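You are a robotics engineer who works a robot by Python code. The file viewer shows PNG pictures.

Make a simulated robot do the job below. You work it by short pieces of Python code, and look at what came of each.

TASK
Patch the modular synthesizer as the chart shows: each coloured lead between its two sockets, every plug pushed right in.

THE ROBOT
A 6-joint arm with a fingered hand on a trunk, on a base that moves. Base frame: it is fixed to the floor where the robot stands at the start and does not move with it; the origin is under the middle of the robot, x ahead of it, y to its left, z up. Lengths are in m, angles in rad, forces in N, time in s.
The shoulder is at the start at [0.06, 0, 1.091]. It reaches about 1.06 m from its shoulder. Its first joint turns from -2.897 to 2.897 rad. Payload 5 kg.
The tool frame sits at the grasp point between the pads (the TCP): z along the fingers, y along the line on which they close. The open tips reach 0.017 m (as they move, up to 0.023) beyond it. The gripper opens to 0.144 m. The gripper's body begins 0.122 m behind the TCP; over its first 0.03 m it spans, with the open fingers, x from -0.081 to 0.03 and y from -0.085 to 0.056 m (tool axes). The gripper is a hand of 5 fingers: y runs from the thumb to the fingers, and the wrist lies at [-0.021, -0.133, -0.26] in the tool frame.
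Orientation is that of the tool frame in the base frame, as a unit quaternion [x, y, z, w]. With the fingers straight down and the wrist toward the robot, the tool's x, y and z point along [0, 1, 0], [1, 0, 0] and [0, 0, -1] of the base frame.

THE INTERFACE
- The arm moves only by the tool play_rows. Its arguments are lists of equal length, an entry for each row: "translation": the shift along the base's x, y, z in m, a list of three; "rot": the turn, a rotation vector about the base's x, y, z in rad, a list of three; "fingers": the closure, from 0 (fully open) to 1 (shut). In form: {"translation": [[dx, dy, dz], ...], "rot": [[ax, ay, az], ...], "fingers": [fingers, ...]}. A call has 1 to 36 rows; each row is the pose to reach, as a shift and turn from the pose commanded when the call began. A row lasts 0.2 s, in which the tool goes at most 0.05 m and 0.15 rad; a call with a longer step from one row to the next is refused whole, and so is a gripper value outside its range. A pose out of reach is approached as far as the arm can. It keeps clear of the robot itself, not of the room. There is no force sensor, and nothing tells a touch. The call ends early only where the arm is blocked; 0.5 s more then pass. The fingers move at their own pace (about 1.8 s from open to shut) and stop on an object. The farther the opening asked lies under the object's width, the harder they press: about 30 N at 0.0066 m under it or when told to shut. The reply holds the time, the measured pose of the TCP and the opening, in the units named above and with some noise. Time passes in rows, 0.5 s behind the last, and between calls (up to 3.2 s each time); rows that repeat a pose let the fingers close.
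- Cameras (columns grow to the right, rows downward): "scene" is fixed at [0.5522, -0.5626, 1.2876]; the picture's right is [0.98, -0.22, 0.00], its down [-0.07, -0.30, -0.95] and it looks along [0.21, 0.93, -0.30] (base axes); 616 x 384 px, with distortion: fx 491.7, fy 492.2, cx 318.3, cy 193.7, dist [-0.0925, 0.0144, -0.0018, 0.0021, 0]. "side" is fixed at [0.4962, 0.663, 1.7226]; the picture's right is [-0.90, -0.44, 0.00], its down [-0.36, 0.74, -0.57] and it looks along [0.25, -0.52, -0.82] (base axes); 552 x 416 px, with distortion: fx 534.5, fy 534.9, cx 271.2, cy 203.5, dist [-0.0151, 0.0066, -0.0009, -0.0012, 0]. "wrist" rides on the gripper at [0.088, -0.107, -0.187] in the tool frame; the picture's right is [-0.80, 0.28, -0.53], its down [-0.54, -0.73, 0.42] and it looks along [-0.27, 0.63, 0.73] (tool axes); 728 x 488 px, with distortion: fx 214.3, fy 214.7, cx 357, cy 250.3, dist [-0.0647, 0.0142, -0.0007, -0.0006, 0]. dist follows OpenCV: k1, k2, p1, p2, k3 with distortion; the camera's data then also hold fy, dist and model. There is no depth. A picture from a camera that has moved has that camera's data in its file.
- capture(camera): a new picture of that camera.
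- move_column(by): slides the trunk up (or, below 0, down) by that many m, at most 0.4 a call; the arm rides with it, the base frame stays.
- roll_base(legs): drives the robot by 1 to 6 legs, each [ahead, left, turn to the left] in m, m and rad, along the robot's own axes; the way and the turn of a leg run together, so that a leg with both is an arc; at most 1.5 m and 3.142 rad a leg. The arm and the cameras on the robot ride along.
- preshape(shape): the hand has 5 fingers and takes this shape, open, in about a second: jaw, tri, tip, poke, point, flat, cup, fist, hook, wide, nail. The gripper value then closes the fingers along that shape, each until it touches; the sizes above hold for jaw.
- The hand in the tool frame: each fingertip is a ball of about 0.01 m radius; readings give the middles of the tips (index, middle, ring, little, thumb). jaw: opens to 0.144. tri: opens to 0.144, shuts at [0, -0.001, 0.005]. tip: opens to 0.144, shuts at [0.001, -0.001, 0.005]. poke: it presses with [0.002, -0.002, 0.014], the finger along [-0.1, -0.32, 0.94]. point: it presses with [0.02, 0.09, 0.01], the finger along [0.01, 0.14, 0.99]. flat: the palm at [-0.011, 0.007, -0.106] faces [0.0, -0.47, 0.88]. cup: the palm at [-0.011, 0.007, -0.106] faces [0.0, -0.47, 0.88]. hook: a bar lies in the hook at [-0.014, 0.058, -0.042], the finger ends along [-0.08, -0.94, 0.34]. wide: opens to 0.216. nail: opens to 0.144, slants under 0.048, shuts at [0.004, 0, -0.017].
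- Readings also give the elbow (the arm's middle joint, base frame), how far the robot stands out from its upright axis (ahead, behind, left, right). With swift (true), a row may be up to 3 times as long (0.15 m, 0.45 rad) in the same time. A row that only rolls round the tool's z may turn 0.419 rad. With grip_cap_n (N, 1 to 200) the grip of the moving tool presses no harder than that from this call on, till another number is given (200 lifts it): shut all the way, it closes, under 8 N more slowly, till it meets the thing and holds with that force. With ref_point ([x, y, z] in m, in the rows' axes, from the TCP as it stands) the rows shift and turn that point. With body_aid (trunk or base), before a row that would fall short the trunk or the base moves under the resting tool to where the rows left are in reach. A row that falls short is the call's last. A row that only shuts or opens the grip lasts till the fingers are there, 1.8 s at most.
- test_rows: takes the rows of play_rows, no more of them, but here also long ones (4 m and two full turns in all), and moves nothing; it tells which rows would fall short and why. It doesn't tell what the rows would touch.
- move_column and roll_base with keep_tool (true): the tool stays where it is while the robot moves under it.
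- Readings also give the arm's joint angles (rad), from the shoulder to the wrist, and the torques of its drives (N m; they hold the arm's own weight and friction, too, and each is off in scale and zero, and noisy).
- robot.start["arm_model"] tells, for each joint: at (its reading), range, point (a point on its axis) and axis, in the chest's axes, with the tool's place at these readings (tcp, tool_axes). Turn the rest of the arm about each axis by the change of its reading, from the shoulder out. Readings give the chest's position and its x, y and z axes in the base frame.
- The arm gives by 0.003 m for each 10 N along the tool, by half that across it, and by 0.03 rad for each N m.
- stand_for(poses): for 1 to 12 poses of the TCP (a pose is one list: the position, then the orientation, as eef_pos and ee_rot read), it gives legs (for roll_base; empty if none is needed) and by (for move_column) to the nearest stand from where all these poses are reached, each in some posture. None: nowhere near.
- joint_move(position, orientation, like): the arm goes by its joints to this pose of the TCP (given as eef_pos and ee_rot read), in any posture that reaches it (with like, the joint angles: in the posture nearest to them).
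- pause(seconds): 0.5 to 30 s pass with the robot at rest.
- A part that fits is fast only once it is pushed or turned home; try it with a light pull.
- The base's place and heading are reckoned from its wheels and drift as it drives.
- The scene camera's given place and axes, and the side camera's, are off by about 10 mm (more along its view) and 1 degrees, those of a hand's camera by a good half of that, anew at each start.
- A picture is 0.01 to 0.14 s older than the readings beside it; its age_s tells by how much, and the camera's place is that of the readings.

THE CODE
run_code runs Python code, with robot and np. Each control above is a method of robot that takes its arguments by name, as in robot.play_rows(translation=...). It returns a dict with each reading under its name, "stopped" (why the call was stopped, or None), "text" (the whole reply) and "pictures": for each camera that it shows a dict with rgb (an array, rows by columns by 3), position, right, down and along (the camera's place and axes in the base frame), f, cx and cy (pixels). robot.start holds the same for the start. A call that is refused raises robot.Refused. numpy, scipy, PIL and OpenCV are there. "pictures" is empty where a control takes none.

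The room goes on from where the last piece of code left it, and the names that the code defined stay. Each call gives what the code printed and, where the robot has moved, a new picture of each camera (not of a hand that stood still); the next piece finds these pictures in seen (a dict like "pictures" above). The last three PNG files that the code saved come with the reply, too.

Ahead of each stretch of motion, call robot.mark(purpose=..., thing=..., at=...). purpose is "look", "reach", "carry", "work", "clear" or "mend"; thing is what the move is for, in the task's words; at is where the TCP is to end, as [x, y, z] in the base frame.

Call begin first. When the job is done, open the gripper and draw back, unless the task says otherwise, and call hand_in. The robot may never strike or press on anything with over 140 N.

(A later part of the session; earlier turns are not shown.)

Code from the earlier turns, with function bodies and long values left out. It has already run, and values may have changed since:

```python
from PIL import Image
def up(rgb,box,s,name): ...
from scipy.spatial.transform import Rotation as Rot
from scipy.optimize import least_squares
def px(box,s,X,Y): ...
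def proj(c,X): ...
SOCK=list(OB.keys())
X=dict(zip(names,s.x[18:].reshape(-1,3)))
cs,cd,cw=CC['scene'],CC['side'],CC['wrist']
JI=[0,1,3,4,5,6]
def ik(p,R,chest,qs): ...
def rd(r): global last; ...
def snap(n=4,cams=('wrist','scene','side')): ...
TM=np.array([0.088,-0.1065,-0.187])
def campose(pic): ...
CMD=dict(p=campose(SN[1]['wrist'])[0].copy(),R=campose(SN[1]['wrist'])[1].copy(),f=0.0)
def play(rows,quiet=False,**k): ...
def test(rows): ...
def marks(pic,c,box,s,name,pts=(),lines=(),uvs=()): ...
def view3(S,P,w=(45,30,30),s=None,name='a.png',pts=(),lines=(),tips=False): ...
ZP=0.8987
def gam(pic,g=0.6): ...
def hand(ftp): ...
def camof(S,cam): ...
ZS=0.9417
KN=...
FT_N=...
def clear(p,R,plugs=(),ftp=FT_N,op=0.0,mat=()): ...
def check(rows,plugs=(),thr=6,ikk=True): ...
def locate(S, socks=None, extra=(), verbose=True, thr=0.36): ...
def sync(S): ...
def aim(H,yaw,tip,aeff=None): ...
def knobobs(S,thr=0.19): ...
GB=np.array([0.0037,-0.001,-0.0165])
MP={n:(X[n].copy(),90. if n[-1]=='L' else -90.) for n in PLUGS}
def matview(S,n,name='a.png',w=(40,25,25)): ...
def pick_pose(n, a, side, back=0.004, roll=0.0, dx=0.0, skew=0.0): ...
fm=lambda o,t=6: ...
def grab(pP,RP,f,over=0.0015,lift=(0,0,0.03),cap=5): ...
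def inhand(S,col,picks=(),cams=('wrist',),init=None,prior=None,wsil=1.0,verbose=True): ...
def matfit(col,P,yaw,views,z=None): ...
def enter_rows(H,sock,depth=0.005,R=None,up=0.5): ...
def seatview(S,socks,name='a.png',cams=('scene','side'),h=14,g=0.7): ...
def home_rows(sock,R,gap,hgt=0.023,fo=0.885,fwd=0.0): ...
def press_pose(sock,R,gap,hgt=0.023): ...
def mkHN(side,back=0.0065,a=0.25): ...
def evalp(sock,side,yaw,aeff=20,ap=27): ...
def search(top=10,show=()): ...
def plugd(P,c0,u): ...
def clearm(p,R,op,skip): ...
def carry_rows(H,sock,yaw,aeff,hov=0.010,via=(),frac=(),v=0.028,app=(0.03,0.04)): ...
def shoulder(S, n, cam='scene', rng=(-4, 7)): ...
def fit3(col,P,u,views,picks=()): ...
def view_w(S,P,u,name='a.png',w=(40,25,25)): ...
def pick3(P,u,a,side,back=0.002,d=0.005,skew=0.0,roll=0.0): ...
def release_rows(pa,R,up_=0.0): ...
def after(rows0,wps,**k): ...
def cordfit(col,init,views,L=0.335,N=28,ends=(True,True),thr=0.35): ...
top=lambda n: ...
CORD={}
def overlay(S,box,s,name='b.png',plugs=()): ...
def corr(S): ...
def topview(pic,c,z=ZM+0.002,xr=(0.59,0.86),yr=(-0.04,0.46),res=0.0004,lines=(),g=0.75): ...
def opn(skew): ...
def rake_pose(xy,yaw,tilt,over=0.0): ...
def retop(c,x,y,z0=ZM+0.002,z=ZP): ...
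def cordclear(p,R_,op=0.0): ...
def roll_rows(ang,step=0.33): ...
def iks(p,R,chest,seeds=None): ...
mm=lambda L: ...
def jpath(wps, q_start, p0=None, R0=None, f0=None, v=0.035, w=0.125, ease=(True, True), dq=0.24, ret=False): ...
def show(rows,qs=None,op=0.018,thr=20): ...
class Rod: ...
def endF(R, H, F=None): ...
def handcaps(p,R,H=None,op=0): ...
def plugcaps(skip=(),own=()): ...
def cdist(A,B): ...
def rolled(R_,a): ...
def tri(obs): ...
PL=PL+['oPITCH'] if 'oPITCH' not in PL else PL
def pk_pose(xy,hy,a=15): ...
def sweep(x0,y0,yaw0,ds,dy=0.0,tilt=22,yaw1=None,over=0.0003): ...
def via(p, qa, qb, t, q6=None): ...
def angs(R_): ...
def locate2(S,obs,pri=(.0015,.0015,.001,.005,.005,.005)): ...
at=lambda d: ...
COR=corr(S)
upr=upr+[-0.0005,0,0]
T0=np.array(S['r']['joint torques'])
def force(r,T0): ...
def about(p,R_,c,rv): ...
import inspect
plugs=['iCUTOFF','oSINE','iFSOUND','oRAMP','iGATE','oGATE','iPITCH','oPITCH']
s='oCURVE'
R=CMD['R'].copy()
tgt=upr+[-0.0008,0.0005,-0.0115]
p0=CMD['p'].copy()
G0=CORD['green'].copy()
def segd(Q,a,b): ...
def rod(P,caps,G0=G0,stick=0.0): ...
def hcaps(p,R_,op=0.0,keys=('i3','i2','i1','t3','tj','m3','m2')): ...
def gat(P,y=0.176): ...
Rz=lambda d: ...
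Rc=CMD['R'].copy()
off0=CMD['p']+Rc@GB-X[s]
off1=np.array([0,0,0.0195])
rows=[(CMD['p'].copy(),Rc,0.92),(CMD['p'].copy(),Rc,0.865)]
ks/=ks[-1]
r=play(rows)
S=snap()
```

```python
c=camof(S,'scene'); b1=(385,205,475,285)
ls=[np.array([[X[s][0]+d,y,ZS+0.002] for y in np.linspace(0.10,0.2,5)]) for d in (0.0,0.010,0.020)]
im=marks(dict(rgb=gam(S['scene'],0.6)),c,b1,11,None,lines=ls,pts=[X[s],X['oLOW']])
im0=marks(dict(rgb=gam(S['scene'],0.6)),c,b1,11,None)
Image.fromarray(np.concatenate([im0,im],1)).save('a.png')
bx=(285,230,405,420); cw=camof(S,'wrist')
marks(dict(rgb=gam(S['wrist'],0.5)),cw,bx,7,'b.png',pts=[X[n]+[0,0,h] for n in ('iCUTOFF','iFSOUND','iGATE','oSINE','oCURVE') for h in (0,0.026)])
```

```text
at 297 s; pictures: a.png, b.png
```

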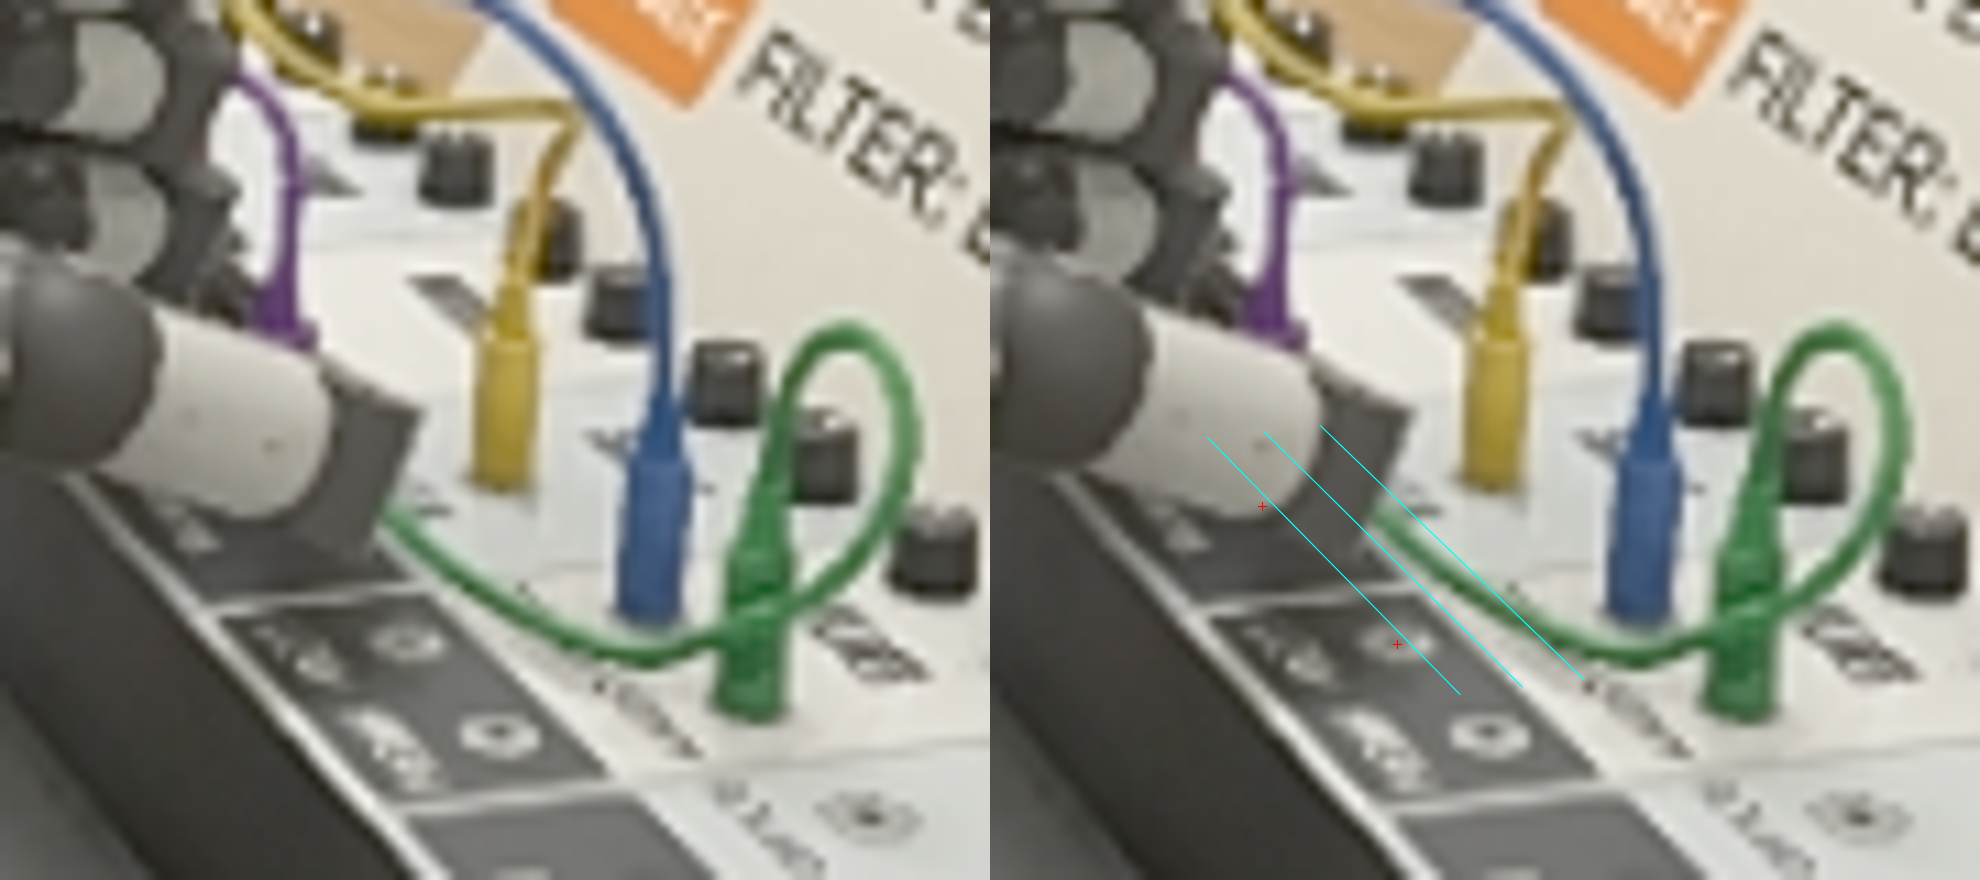

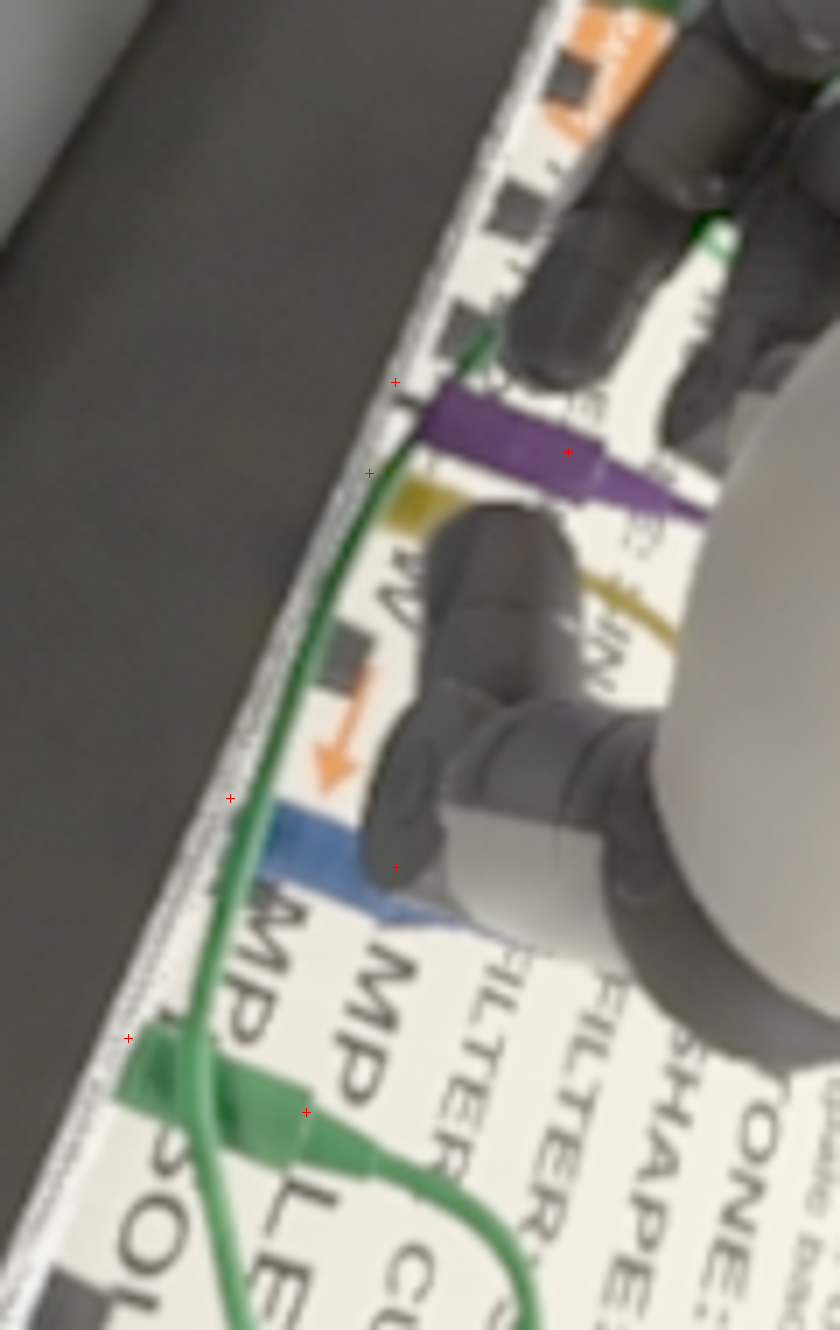

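```python
P_=lambda a,b:px(bx,7,a,b)
obs=[(X['iCUTOFF'],P_(135,1059),0.5,'cutB'),(X['iCUTOFF']+[0,0,0.026],P_(299,1130),0.5,'cutT'),(X['iGATE'],P_(380,497),0.8,'gateB'),(X['iFSOUND'],P_(230,833),0.9,'fsB'),(X[s],P_(392,398),0.5,'hole')]
ks=sorted(KN,key=lambda k:k[1]); cw=camof(S,'wrist')
print([(np.round(k,3).tolist(),((proj(cw,np.array(k)+[0,0,0.007])+0.5-bx[:2])*7).round()) for k in ks])
locate2(S,obs,pri=(.003,.003,.0015,.006,.006,.006)); cw=camof(S,'wrist')
print(corr(S))
marks(dict(rgb=gam(S['wrist'],0.5)),cw,bx,7,'b.png',pts=[X[n]+[0,0,h] for n in ('iCUTOFF','iFSOUND','iGATE','oSINE') for h in (0,0.026)]+[X[s]+[0,0,h] for h in (0,0.005,0.031)]+[np.array(k)+[0,0,0.007] for k in KN])
p,R=campose(S['wrist']); print('GB-X',((p+R@GB-X[s])*1e3).round(1),'plug in tool',(R.T@(X[s]+[0,0,0.02]-p)*1e3).round(1),S['ft'][[0,4]])
```

```text
[([0.959, 0.02, 0.941], array([ -36., 1565.])), ([0.959, 0.052, 0.941], array([  70., 1309.])), ([0.959, 0.09, 0.941], array([ 179., 1046.])), ([0.959, 0.122, 0.941], array([258., 851.])), ([0.959, 0.16, 0.941], array([343., 643.])), ([0.959, 0.192, 0.941], array([406., 489.])), ([0.959, 0.23, 0.941], array([473., 327.])), ([0.958, 0.262, 0.941], array([526., 202.])), ([0.958, 0.3, 0.941], array([578.,  72.])), ([0.958, 0.332, 0.941], array([618., -27.])), ([0.958, 0.37, 0.941], array([ 662., -133.])), ([0.958, 0.402, 0.941], array([ 694., -213.]))]
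locate [-1.3  2.2 -0.8  1.1  2.1  0.5] sd [1.7 0.4 0.4 5.4 6.3 5.9] {'cutB': [-1.0, -0.2], 'cutT': [1.0, 0.3], 'gateB': [-1.7, -1.1], 'fsB': [-0.0, -2.3], 'hole': [0.2, 0.4]}
[-0.0013  0.0022 -0.0008]
GB-X [ 0.3  1.2 20.5] plug in tool [  4.3  -2.2 -16.5] [[ 0.0046  0.0206 -0.0158]
 [ 0.0024 -0.0205 -0.0187]]
at 297 s; pictures: b.png
```

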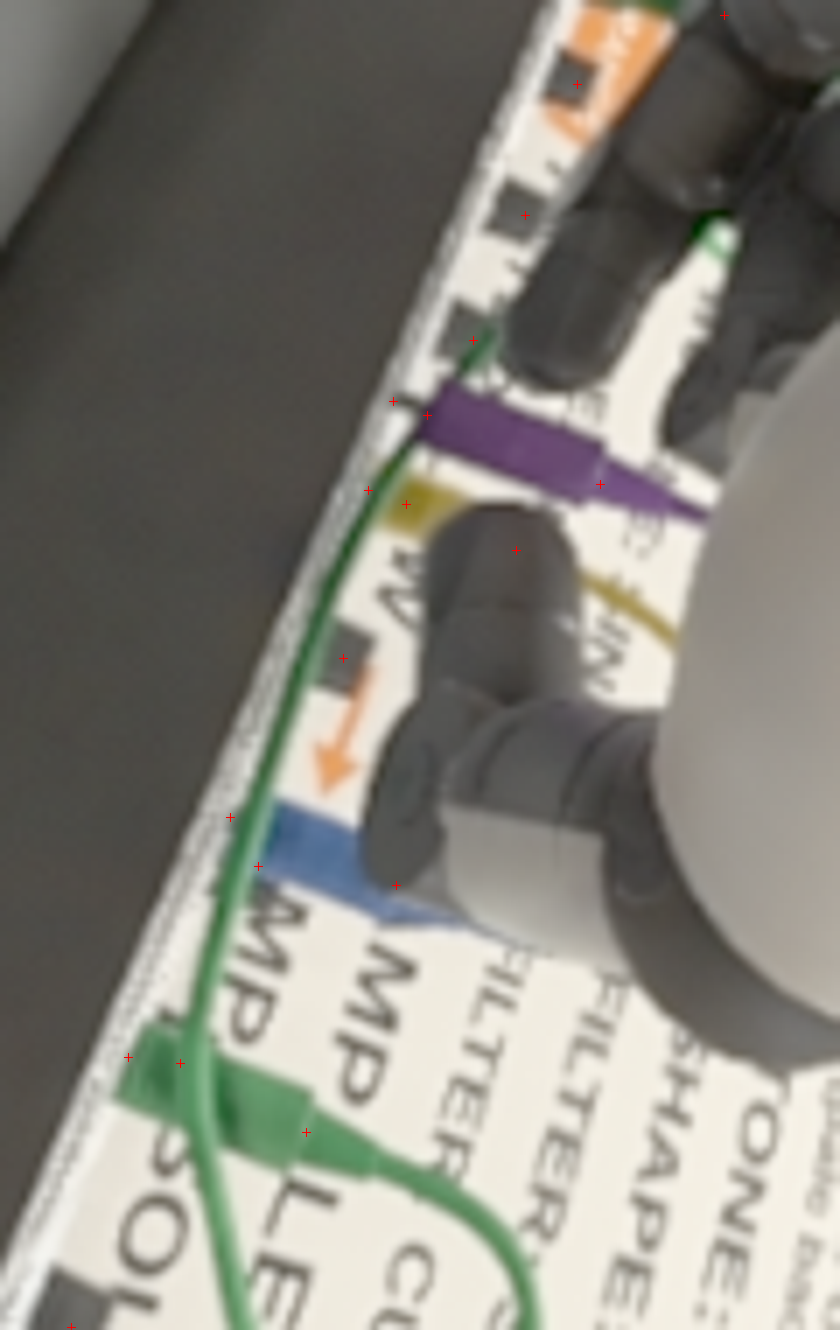

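```python
COR=corr(S); sync(S); R=CMD['R'].copy(); pg=press_pose(s,R,0.0053,0.0175)+[0,0.0008,0]
print((pg-CMD['p'])*1e3)
robot.mark(purpose='work',thing='purple plug in SHAPE: CURVE',at=(pg-[0,0,0.0053]).tolist())
r=play([(pg,R,0.89),(pg,R,1.0)],grip_cap_n=22)
T0=np.array(r['joint torques'])
r=play([(pg-[0,0,d*1e-3],R,1.0) for d in (3.5,7,10.5,13.5)]); print(force(r,T0))
S=snap()
up(gam(S['wrist'],0.5),(320,260,400,330),16,'a.png'); up(gam(S['scene'],0.6),b1,12,'b.png')
```

```text
[-0.3221 -0.4391  2.2655]
t 298.3 rows 2 pos [0.8889 0.1752 0.9615] err mm [ 1.3 -0.6 -0.3] rot err [-0.004 -0.004 -0.001] open 0.0041 idx [ 0.0052  0.0116 -0.0146] thumb [ 0.003  -0.0141 -0.0183] q [0.478, 0.11, 0.0, 1.97, 1.225, 1.126, 2.627] chest [0.1764, 0.2792, 0.9006]
t 299.4 rows 4 pos [0.8884 0.1754 0.9566] err mm [ 0.8 -0.4  8.3] rot err [-0.001 -0.01  -0.001] open 0.0041 idx [ 0.0052  0.0116 -0.0146] thumb [ 0.0025 -0.0141 -0.0189] q [0.478, 0.12, 0.0, 1.981, 1.243, 1.126, 2.602] chest [0.1752, 0.2794, 0.9002]
[-2.2503 -1.8657 14.3136]
at 299 s; pictures: scene, wrist, side, a.png, b.png
```

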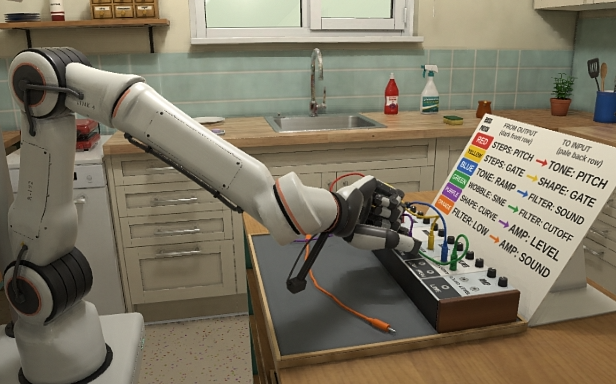

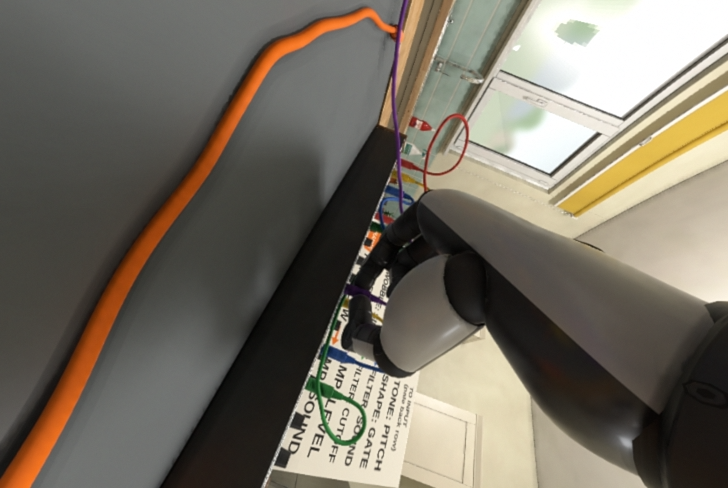

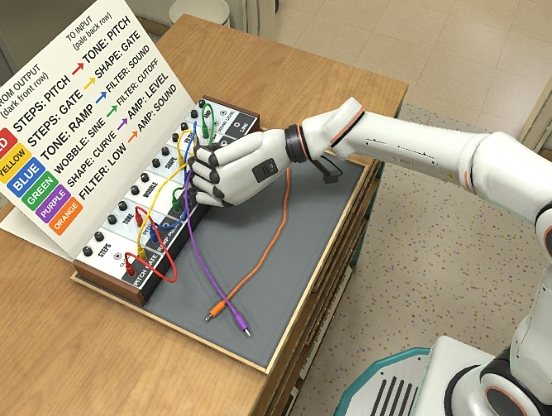

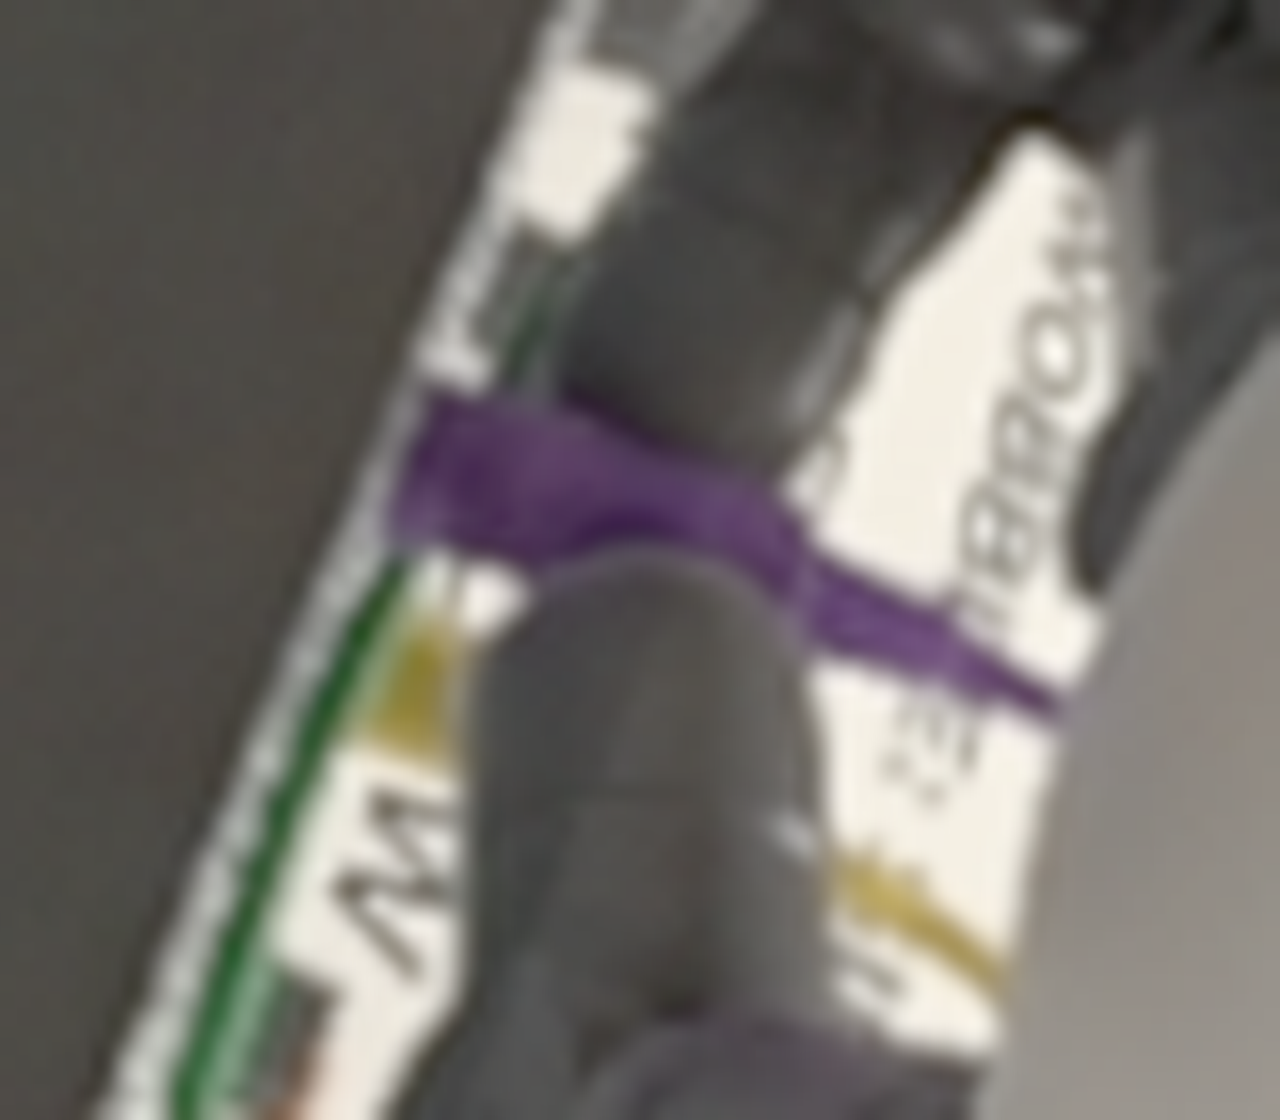

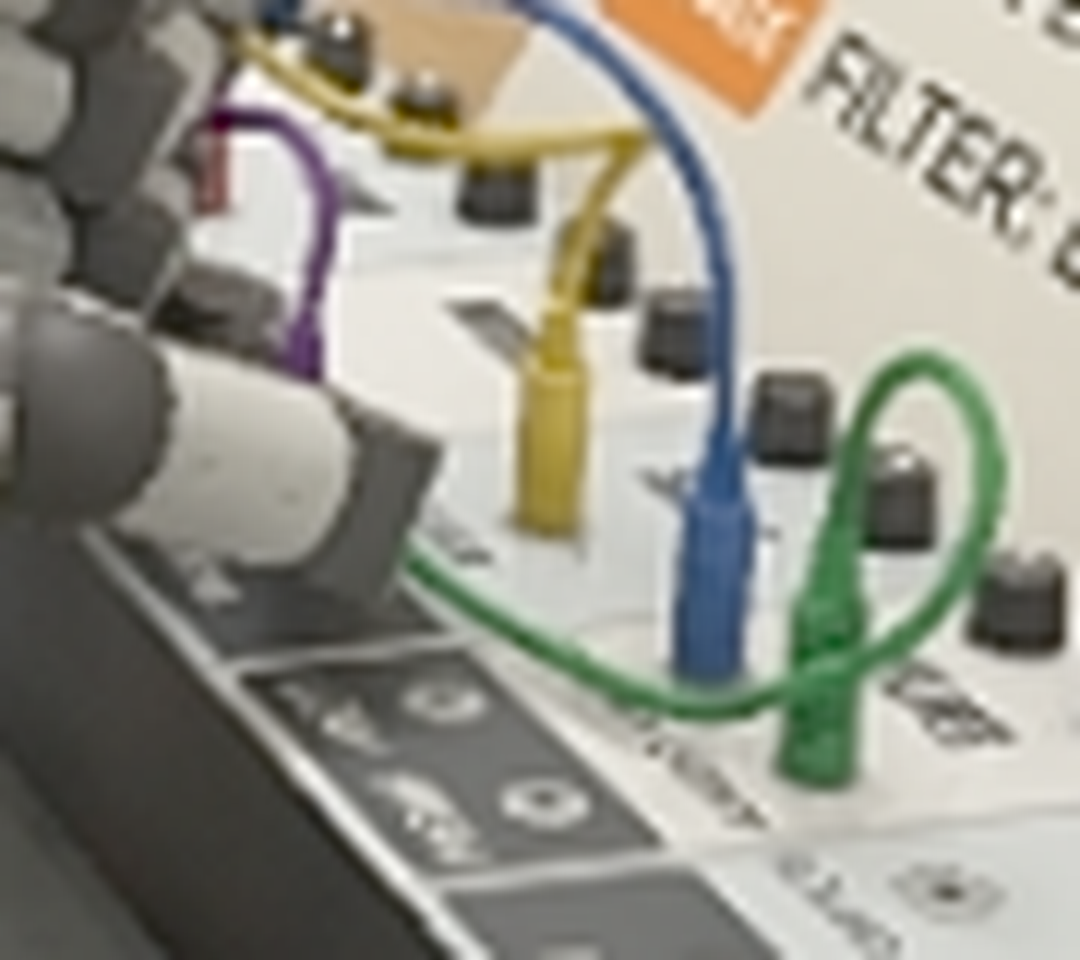

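```python
PL.append('oCURVE') if isinstance(PL,list) and 'oCURVE' not in PL else None
print(PL)
import linecache,re
ks=sorted([k for k in linecache.cache if k.startswith('code')],key=lambda k:int(re.sub(r'\D','',k) or 0))
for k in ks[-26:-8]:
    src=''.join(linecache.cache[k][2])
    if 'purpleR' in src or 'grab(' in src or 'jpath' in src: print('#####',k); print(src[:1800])
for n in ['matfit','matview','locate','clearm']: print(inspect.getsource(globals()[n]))
```

```text
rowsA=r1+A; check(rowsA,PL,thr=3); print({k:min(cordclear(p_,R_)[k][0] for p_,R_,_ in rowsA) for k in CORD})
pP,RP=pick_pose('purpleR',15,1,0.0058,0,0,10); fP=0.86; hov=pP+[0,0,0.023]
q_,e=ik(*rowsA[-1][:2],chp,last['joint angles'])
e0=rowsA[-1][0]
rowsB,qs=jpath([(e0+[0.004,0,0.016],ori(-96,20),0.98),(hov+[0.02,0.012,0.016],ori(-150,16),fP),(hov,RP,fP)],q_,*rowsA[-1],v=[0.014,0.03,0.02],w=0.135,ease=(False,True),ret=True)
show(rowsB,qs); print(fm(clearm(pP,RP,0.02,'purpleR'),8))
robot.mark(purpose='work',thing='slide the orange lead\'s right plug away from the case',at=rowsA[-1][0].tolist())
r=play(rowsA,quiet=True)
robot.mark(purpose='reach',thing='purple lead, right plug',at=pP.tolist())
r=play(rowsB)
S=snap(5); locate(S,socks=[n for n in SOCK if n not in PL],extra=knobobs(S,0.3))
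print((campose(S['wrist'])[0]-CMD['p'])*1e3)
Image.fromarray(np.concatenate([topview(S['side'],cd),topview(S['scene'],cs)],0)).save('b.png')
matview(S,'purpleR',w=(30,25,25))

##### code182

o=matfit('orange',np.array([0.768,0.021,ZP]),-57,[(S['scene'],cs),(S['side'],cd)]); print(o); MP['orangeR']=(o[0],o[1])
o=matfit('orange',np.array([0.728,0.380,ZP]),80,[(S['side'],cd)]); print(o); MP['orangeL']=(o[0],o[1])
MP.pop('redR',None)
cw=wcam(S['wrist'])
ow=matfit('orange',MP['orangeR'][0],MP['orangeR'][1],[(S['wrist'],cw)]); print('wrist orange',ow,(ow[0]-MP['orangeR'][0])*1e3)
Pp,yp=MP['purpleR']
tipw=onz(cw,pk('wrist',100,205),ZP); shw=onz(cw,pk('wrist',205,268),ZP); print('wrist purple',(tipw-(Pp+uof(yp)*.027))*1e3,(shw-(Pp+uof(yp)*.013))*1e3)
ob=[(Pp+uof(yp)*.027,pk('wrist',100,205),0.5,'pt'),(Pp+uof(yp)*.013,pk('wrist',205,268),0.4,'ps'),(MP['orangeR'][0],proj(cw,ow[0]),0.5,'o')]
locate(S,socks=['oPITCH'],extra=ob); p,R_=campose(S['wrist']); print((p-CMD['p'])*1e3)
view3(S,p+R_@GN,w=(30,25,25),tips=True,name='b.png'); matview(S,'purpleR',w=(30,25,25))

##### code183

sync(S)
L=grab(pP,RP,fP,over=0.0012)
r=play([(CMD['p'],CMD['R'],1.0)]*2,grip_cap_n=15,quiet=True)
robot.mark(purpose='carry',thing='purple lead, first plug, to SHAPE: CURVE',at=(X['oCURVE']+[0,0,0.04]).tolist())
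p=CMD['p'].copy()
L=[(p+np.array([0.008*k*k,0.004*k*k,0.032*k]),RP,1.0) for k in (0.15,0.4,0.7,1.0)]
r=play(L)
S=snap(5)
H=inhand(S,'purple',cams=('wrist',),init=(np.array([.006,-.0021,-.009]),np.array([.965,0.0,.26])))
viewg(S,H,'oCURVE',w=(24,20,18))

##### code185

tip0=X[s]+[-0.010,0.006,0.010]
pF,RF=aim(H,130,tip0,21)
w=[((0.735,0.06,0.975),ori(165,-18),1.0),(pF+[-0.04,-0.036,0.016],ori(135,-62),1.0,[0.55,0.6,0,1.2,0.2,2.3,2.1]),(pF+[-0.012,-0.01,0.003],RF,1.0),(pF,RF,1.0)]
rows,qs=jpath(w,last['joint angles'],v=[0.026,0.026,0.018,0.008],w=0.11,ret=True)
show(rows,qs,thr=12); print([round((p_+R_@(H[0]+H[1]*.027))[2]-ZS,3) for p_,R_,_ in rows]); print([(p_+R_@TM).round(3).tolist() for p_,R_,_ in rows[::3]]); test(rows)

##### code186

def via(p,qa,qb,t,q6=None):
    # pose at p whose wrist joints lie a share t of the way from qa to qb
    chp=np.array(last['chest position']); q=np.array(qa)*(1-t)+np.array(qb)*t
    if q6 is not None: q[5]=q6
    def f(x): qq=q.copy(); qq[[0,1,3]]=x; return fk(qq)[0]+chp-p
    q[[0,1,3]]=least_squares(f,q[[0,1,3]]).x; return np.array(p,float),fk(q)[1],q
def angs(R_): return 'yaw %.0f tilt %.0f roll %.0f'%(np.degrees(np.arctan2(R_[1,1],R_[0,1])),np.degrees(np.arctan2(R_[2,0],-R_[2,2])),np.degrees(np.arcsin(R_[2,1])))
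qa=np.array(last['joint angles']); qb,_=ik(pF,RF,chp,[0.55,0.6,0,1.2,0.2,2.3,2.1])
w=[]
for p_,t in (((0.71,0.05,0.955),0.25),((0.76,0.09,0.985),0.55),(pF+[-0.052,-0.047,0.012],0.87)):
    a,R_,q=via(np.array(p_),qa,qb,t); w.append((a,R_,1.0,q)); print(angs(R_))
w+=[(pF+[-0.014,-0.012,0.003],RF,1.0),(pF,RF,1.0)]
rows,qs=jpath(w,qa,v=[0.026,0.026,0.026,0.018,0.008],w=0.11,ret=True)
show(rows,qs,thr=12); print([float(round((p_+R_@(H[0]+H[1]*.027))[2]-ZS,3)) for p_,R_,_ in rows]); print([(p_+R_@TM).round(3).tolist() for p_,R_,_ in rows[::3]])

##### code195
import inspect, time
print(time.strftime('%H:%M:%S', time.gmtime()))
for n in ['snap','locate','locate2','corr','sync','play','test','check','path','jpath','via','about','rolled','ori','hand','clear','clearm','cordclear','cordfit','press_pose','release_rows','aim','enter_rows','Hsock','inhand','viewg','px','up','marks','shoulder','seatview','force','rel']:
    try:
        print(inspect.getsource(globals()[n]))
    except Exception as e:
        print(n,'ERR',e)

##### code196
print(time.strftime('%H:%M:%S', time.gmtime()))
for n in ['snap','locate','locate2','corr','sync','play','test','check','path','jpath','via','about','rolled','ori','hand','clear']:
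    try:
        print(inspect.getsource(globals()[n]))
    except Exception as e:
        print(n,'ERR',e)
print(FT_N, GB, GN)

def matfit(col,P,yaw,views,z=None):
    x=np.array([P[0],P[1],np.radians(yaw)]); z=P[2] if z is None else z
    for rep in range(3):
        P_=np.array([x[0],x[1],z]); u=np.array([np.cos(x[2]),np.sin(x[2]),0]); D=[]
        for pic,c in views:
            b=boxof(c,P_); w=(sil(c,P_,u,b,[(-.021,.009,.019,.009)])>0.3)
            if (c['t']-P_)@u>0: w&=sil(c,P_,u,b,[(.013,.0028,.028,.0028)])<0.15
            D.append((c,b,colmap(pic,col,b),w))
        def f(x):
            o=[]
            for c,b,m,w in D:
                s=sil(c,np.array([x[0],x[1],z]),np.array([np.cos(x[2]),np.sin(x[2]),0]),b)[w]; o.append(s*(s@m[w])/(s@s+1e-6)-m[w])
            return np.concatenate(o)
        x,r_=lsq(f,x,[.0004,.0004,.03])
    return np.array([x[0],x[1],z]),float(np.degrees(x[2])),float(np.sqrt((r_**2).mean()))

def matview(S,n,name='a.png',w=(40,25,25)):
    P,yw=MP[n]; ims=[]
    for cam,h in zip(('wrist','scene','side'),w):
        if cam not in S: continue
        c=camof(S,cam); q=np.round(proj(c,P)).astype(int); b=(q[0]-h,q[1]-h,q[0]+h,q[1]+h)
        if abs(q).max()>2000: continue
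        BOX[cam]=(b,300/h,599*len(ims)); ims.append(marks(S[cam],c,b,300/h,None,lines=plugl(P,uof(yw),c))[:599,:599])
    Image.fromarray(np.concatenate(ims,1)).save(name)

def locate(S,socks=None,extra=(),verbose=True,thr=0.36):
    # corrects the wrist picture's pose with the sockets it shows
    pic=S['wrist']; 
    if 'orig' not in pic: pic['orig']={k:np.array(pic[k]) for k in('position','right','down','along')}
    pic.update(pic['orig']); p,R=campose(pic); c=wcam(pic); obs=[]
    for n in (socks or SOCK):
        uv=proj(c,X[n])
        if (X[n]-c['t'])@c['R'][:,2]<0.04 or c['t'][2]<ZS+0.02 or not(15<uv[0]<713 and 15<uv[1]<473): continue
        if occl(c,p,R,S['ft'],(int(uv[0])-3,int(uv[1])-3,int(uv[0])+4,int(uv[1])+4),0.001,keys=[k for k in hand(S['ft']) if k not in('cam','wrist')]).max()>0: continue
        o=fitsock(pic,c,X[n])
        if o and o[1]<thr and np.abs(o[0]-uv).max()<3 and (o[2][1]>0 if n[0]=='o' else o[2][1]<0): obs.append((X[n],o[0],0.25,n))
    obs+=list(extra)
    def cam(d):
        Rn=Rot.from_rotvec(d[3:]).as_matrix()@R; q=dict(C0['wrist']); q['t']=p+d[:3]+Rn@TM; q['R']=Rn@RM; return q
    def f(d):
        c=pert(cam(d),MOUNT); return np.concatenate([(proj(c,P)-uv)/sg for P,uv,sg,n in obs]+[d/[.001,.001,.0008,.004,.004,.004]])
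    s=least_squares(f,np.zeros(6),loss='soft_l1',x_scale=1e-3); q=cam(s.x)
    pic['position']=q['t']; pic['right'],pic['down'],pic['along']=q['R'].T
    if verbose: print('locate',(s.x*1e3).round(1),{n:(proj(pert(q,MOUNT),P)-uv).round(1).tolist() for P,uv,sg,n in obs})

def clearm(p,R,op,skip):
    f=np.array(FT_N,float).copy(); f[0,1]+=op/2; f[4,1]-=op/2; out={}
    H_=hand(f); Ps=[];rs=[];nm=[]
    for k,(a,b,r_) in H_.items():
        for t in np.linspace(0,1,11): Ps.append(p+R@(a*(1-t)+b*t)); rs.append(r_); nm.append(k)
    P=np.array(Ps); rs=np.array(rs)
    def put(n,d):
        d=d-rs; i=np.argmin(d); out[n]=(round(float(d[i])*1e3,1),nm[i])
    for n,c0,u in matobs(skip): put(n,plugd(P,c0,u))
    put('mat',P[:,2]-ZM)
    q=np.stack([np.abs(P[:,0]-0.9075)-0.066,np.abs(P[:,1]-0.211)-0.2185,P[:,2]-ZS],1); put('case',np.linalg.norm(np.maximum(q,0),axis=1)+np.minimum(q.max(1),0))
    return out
at 299 s; pictures: none, as the robot has not moved
```

```python
print(MP.keys()); 
o=matfit('orange',*MP['orangeR'],[(S['scene'],cs),(S['side'],cd)]); print(o)
o1=matfit('orange',*MP['orangeR'],[(S['scene'],cs)]); print(o1)
print(matfit('orange',*MP['orangeL'],[(S['side'],cd)]))
Image.fromarray(np.concatenate([topview(S['side'],cd),topview(S['scene'],cs)],0)).save('b.png')
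MP.pop('purpleR',None)
chp=np.array(last['chest position'])
for sk in (-28,-20,-10,0):
    pP,RP=pick_pose('orangeR',15,1,0.0055,0,0,sk)
    print(sk,angs(RP),fm(clearm(pP,RP,0.02,'orangeR'),15),{k:v for k,v in clear(pP,RP,PL).items() if v[0]<25},(pP+RP@TM).round(3),[q[JI].round(2).tolist() for q in iks(pP,RP,chp) if q[5]>0])
H0=(np.array([.0061,-.0016,-.0095]),np.array([.963,0,.27]))
for yaw in (90,100,110,120,130):
    p_,R_=aim(H0,yaw,X['iASOUND']+[0,0,-0.014],21)
    print(yaw,{k:(float(v[0]),v[1]) for k,v in clear(p_,R_,PL).items() if v[0]<20},cordclear(p_,R_)['green'],cordclear(p_,R_)['blue'],(p_+R_@TM).round(3),[q[JI].round(2).tolist() for q in iks(p_,R_,chp) if q[5]>0])
```

```text
dict_keys(['orangeL', 'orangeR', 'purpleL', 'purpleR'])
(array([0.7659, 0.0256, 0.8987]), -55.479236923618025, 0.06852820445313704)
(array([0.7659, 0.0256, 0.8987]), -55.479236923618025, 0.08654185946649859)
(array([0.7266, 0.381 , 0.8987]), 74.73481379403786, 0.16540587511658497)
-28 yaw -174 tilt 15 roll 0 {'mat': (1.4, 't3'), 'case': (6.6, 't2')} {'mat': (np.float64(1.4), 't3'), 'case': (np.float64(16.3), 't2')} [0.872 0.005 1.09 ] [[0.22, 0.69, 1.01, -1.52, 2.62, 1.76]]
-20 yaw -166 tilt 15 roll 0 {'mat': (1.4, 't3'), 'case': (9.3, 't2')} {'mat': (np.float64(1.4), 't3'), 'case': (np.float64(18.9), 't2')} [0.875 0.02  1.09 ] [[0.2, 0.63, 1.12, -1.42, 2.43, 1.82]]
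-10 yaw -156 tilt 15 roll 0 {'mat': (1.4, 't3'), 'case': (14.2, 't2')} {'mat': (np.float64(1.4), 't3'), 'case': (np.float64(23.4), 't2')} [0.875 0.04  1.09 ] [[0.18, 0.54, 1.25, -1.34, 2.23, 1.84]]
0 yaw -146 tilt 15 roll 0 {'mat': (1.4, 't3')} {'mat': (np.float64(1.4), 't3')} [0.872 0.059 1.09 ] [[0.17, 0.46, 1.37, -1.29, 2.04, 1.84]]
90 {'case': (7.2, 'i2'), 'iCUTOFF': (-5.0, 'i2'), 'iFSOUND': (18.6, 'i2')} (-3.0, 'i2') (19.8, 'm1') [ 0.719 -0.052  0.942] [[0.67, 0.45, 1.54, 0.96, 1.49, 2.58]]
100 {'case': (7.2, 'i2'), 'iCUTOFF': (1.3, 'i3')} (-7.8, 'i3') (28.7, 'm1') [ 0.74  -0.084  0.942] [[0.69, 0.57, 1.36, 0.77, 1.73, 2.5]]
110 {'case': (7.2, 'i2'), 'iCUTOFF': (6.7, 'i3')} (-8.3, 'i3') (37.1, 'i2') [ 0.766 -0.112  0.942] [[0.69, 0.71, 1.13, 0.59, 2.0, 2.41]]
120 {'case': (7.2, 'i2'), 'iCUTOFF': (11.4, 'i3')} (-3.9, 'i3') (42.7, 'i2') [ 0.797 -0.134  0.942] [[0.69, 0.89, 0.83, 0.38, 2.31, 2.28]]
130 {'case': (7.2, 'i2'), 'knob': (12.8, 'tj'), 'iCUTOFF': (15.3, 'i3')} (-1.0, 'i3') (48.8, 'i2') [ 0.831 -0.151  0.942] []
at 299 s; pictures: b.png
```

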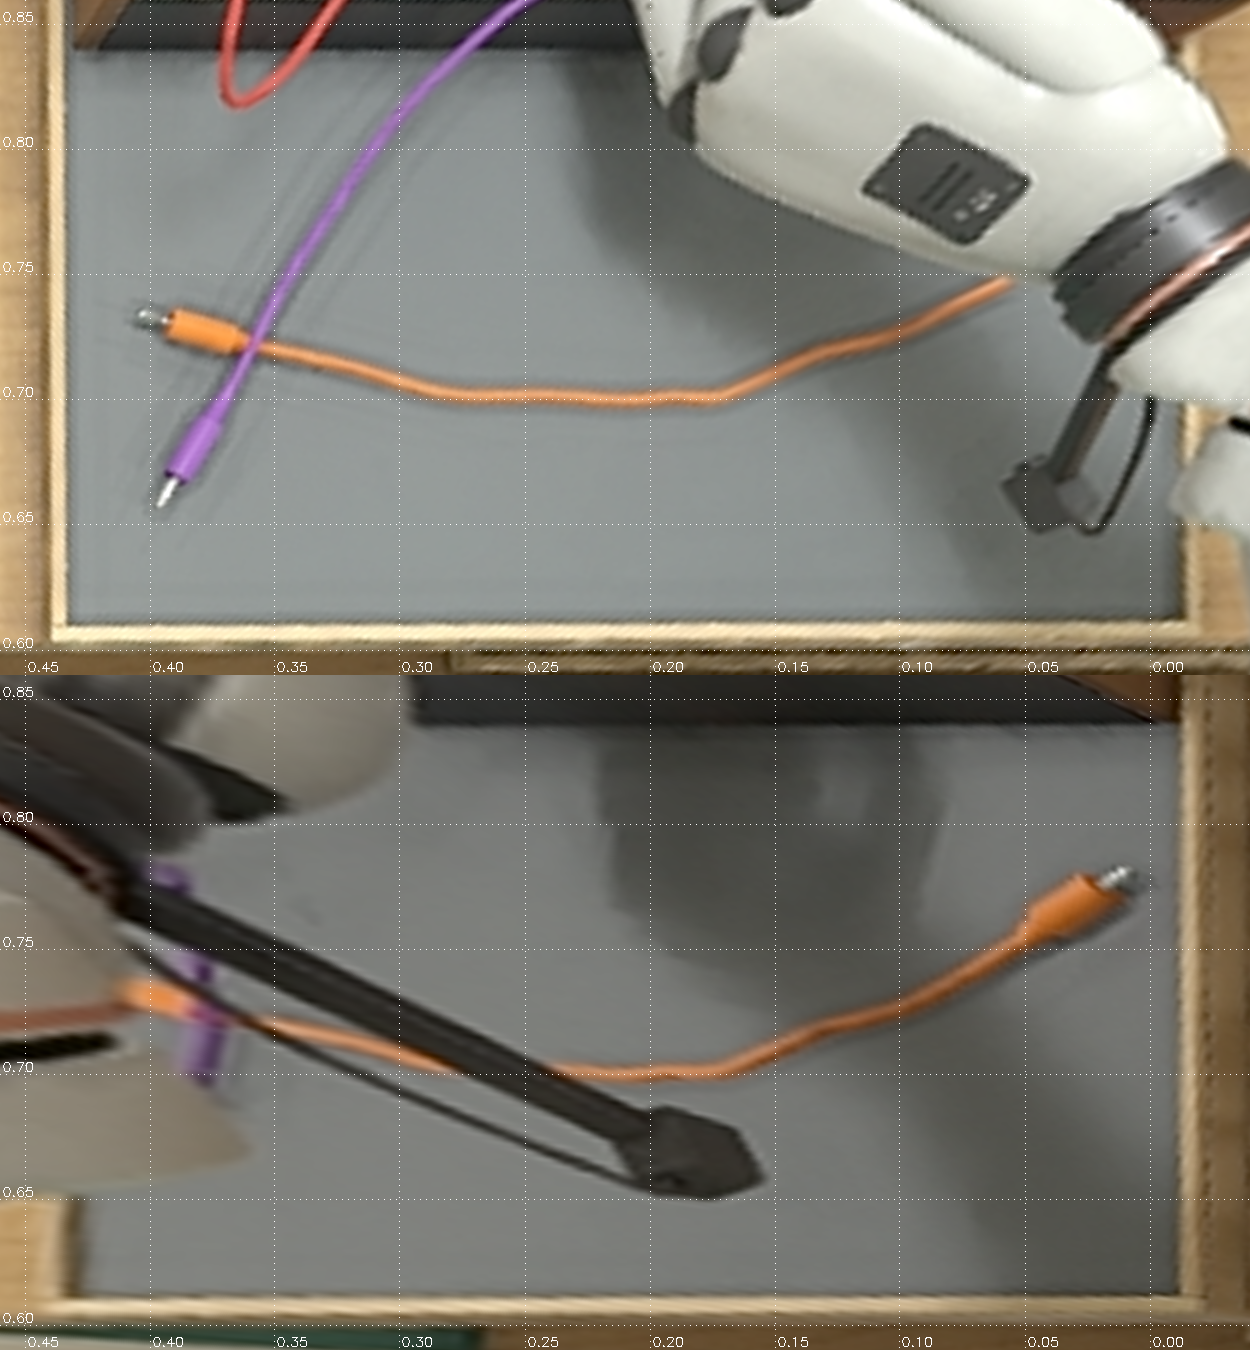

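```python
MP['orangeR']=(np.array([0.7659,0.0260,ZP]),-55.5)
pa=0.5*(campose(S['wrist'])[0]+S['p'])+COR; R=CMD['R'].copy()
rel_=release_rows(pa,R); e0=rel_[-1][0]
pP,RP=pick_pose('orangeR',15,1,0.0056,0,0,0); fP=0.86; hov=pP+[0,0,0.024]
qa,_=ik(e0,R,chp,last['joint angles']); qb,_=ik(hov,RP,chp,[0.17,0.46,0,1.37,-1.29,2.04,1.84])
w=[(e0-R[:,2]*0.03+[0,-0.003,0],R,0.87)]
for p_,t in (((0.815,0.135,0.985),0.22),((0.78,0.08,0.972),0.6),(hov+[0,0.012,0.016],0.9)):
    a,R_,q=via(np.array(p_),qa,qb,t); w.append((a,R_,fP,q)); print(angs(R_))
w+=[(hov,RP,fP)]
rows,qs=jpath(w,qa,*rel_[-1],v=[0.014,0.028,0.028,0.02,0.01],w=0.13,ease=(False,True),ret=True)
show(rows,qs,thr=15); print([(p_+R_@TM).round(3).tolist() for p_,R_,_ in rows[::3]]); print(len(rows)); test(rel_+rows)
```

```text
yaw 101 tilt -66 roll -29
yaw 172 tilt -13 roll -45
yaw -152 tilt 12 roll -14
0 [0.872 0.179 0.972] 0.88 [0.48 0.06 2.01 1.21 1.13 2.66] 0 {'blue': (-4.1, 'm2'), 'green': (4.6, 'i2'), 'yellow': (-4.9, 'r2')} {}
1 [0.859 0.179 0.978] 0.87 [0.49 0.02 2.03 1.19 1.15 2.66] 0 {'blue': (-5.4, 'i2'), 'yellow': (-3.0, 'r1')} {}
2 [0.846 0.167 0.982] 0.87 [0.53 0.01 2.01 1.07 1.2  2.62] 0 {'blue': (1.1, 'i2'), 'yellow': (5.0, 'r1')} {}
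3 [0.838 0.156 0.984] 0.86 [0.55 0.01 1.98 0.96 1.24 2.58] 0 {'yellow': (14.9, 'r1')} {}
4 [0.829 0.147 0.984] 0.86 [0.57 0.   1.95 0.84 1.27 2.53] 0 {} {}
5 [0.82  0.138 0.985] 0.86 [0.58 0.   1.92 0.73 1.31 2.49] 0 {} {}
6 [0.812 0.134 0.985] 0.86 [0.59 0.   1.88 0.61 1.35 2.44] 0 {} {}
7 [0.806 0.13  0.986] 0.86 [0.58 0.01 1.84 0.5  1.39 2.4 ] 0 {} {}
8 [0.802 0.126 0.987] 0.86 [0.57 0.02 1.79 0.39 1.44 2.36] 0 {} {}
9 [0.798 0.12  0.987] 0.86 [0.56 0.04 1.74 0.27 1.48 2.32] 0 {} {}
10 [0.795 0.114 0.986] 0.86 [0.54 0.06 1.68 0.15 1.53 2.28] 0 {} {}
11 [0.793 0.106 0.984] 0.86 [0.52 0.08 1.63 0.03 1.57 2.24] 0 {} {}
12 [0.789 0.098 0.981] 0.86 [ 0.5   0.1   1.58 -0.09  1.62  2.2 ] 0 {} {}
13 [0.785 0.088 0.977] 0.86 [ 0.48  0.13  1.54 -0.21  1.67  2.16] 0 {} {}
14 [0.778 0.077 0.97 ] 0.86 [ 0.45  0.16  1.5  -0.34  1.72  2.11] 0 {} {}
15 [0.773 0.069 0.963] 0.86 [ 0.42  0.18  1.47 -0.47  1.76  2.07] 0 {} {}
16 [0.769 0.062 0.955] 0.86 [ 0.39  0.21  1.44 -0.59  1.81  2.03] 0 {} {}
17 [0.766 0.057 0.947] 0.86 [ 0.35  0.25  1.41 -0.71  1.86  1.99] 0 {} {}
18 [0.765 0.052 0.94 ] 0.86 [ 0.31  0.28  1.39 -0.83  1.9   1.94] 0 {} {}
19 [0.764 0.047 0.933] 0.86 [ 0.27  0.32  1.37 -0.95  1.95  1.9 ] 0 {} {}
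20 [0.763 0.041 0.927] 0.86 [ 0.24  0.36  1.36 -1.08  2.    1.86] 0 {} {}
21 [0.762 0.035 0.919] 0.86 [ 0.2   0.4   1.34 -1.2   2.04  1.82] 0 {} {}
22 [0.763 0.031 0.913] 0.86 [ 0.18  0.43  1.34 -1.29  2.08  1.79] 0 {} {}
23 [0.763 0.03  0.911] 0.86 [ 0.17  0.44  1.33 -1.32  2.09  1.77] 0 {} {}
[[0.655, 0.096, 0.962], [0.632, 0.049, 0.993], [0.632, -0.003, 1.039], [0.658, -0.031, 1.095], [0.698, -0.041, 1.144], [0.741, -0.035, 1.169], [0.797, -0.001, 1.164], [0.853, 0.044, 1.133]]
24
every row is in reach
fingertips at the last pose, as now bent (base frame): [[0.755, 0.021, 0.927], [0.748, 0.057, 0.989], [0.736, 0.08, 0.992], [0.727, 0.095, 0.995], [0.774, 0.039, 0.93]]
at 299 s; pictures: scene, wrist, side
```

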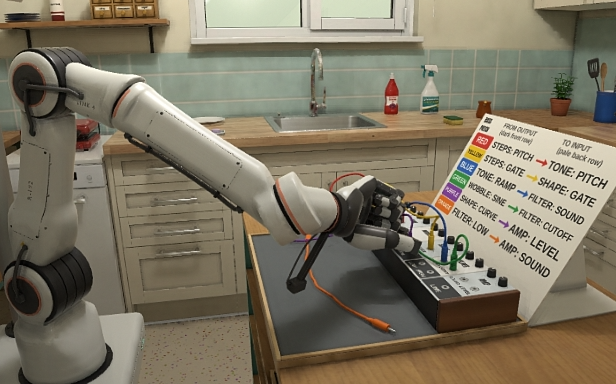

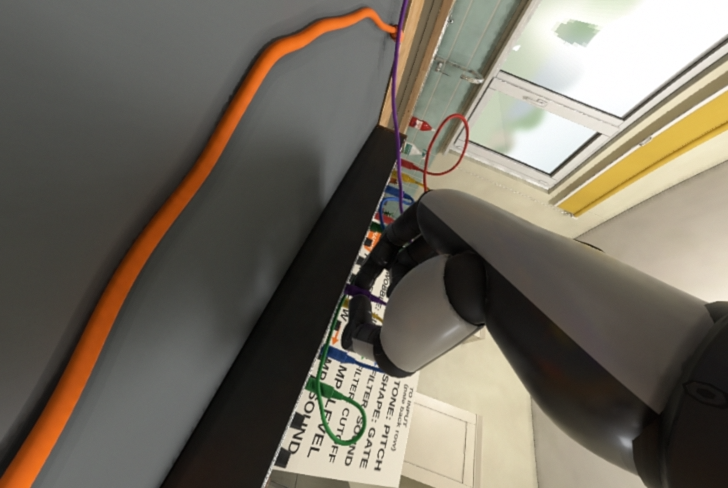

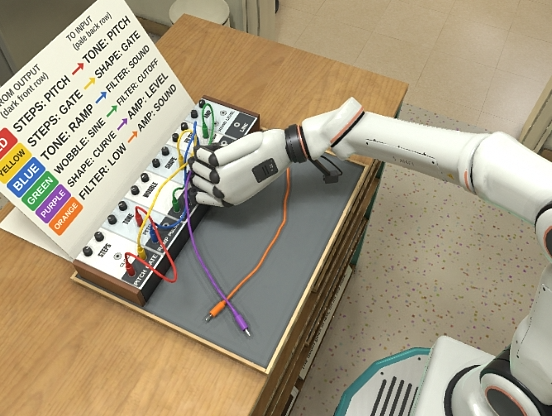

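```python
robot.mark(purpose='clear',thing='purple plug in SHAPE: CURVE',at=rows[1][0].tolist())
r=play(rel_+rows[:2],quiet=True)
robot.mark(purpose='reach',thing='orange lead, right plug',at=pP.tolist())
r=play(rows[2:])
S=snap(5); locate(S,socks=[n for n in SOCK if n not in PL],extra=knobobs(S,0.3))
print((campose(S['wrist'])[0]-CMD['p'])*1e3)
print({n:(shoulder(S,n,'scene'),shoulder(S,n,'side')) for n in PL})
seatview(S,['oCURVE','iGATE','iFSOUND','oRAMP','oGATE','oSINE'],name='b.png')
matview(S,'orangeR',w=(30,25,25))
```

```text
t 306.0 rows 22 pos [0.7646 0.0289 0.9126] err mm [ 1.7 -0.8  1.5] rot err [0.01  0.003 0.003] open 0.0197 idx [ 0.0037  0.0218 -0.0163] thumb [ 0.0038 -0.0223 -0.0181] q [0.178, 0.443, 0.0, 1.328, -1.321, 2.098, 1.758] chest [0.1762, 0.2785, 0.9013]
locate [-1.5 -0.9  0.   0.3 -0.5 -1.1] {'oLINE': [0.0, -0.0]}
[ 0.0083 -0.02    1.0758]
{'iCUTOFF': ((0.25, 8.2), (2.0, 4.3)), 'oSINE': ((2.25, 30.9), (0.75, 20.3)), 'iFSOUND': ((0.75, 7.8), (1.5, 5.0)), 'oRAMP': ((6.75, 1.4), (1.5, 17.9)), 'iGATE': ((-0.25, 14.1), (0.25, 7.5)), 'iPITCH': ((2.75, 25.8), (0.5, 7.6)), 'oGATE': ((2.75, 1.7), (1.5, 19.2)), 'oPITCH': ((-4.0, 2.4), (1.75, 22.2)), 'oCURVE': ((0.0, 16.6), (6.75, 19.9))}
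at 306 s; pictures: scene, wrist, side, b.png, a.png
```

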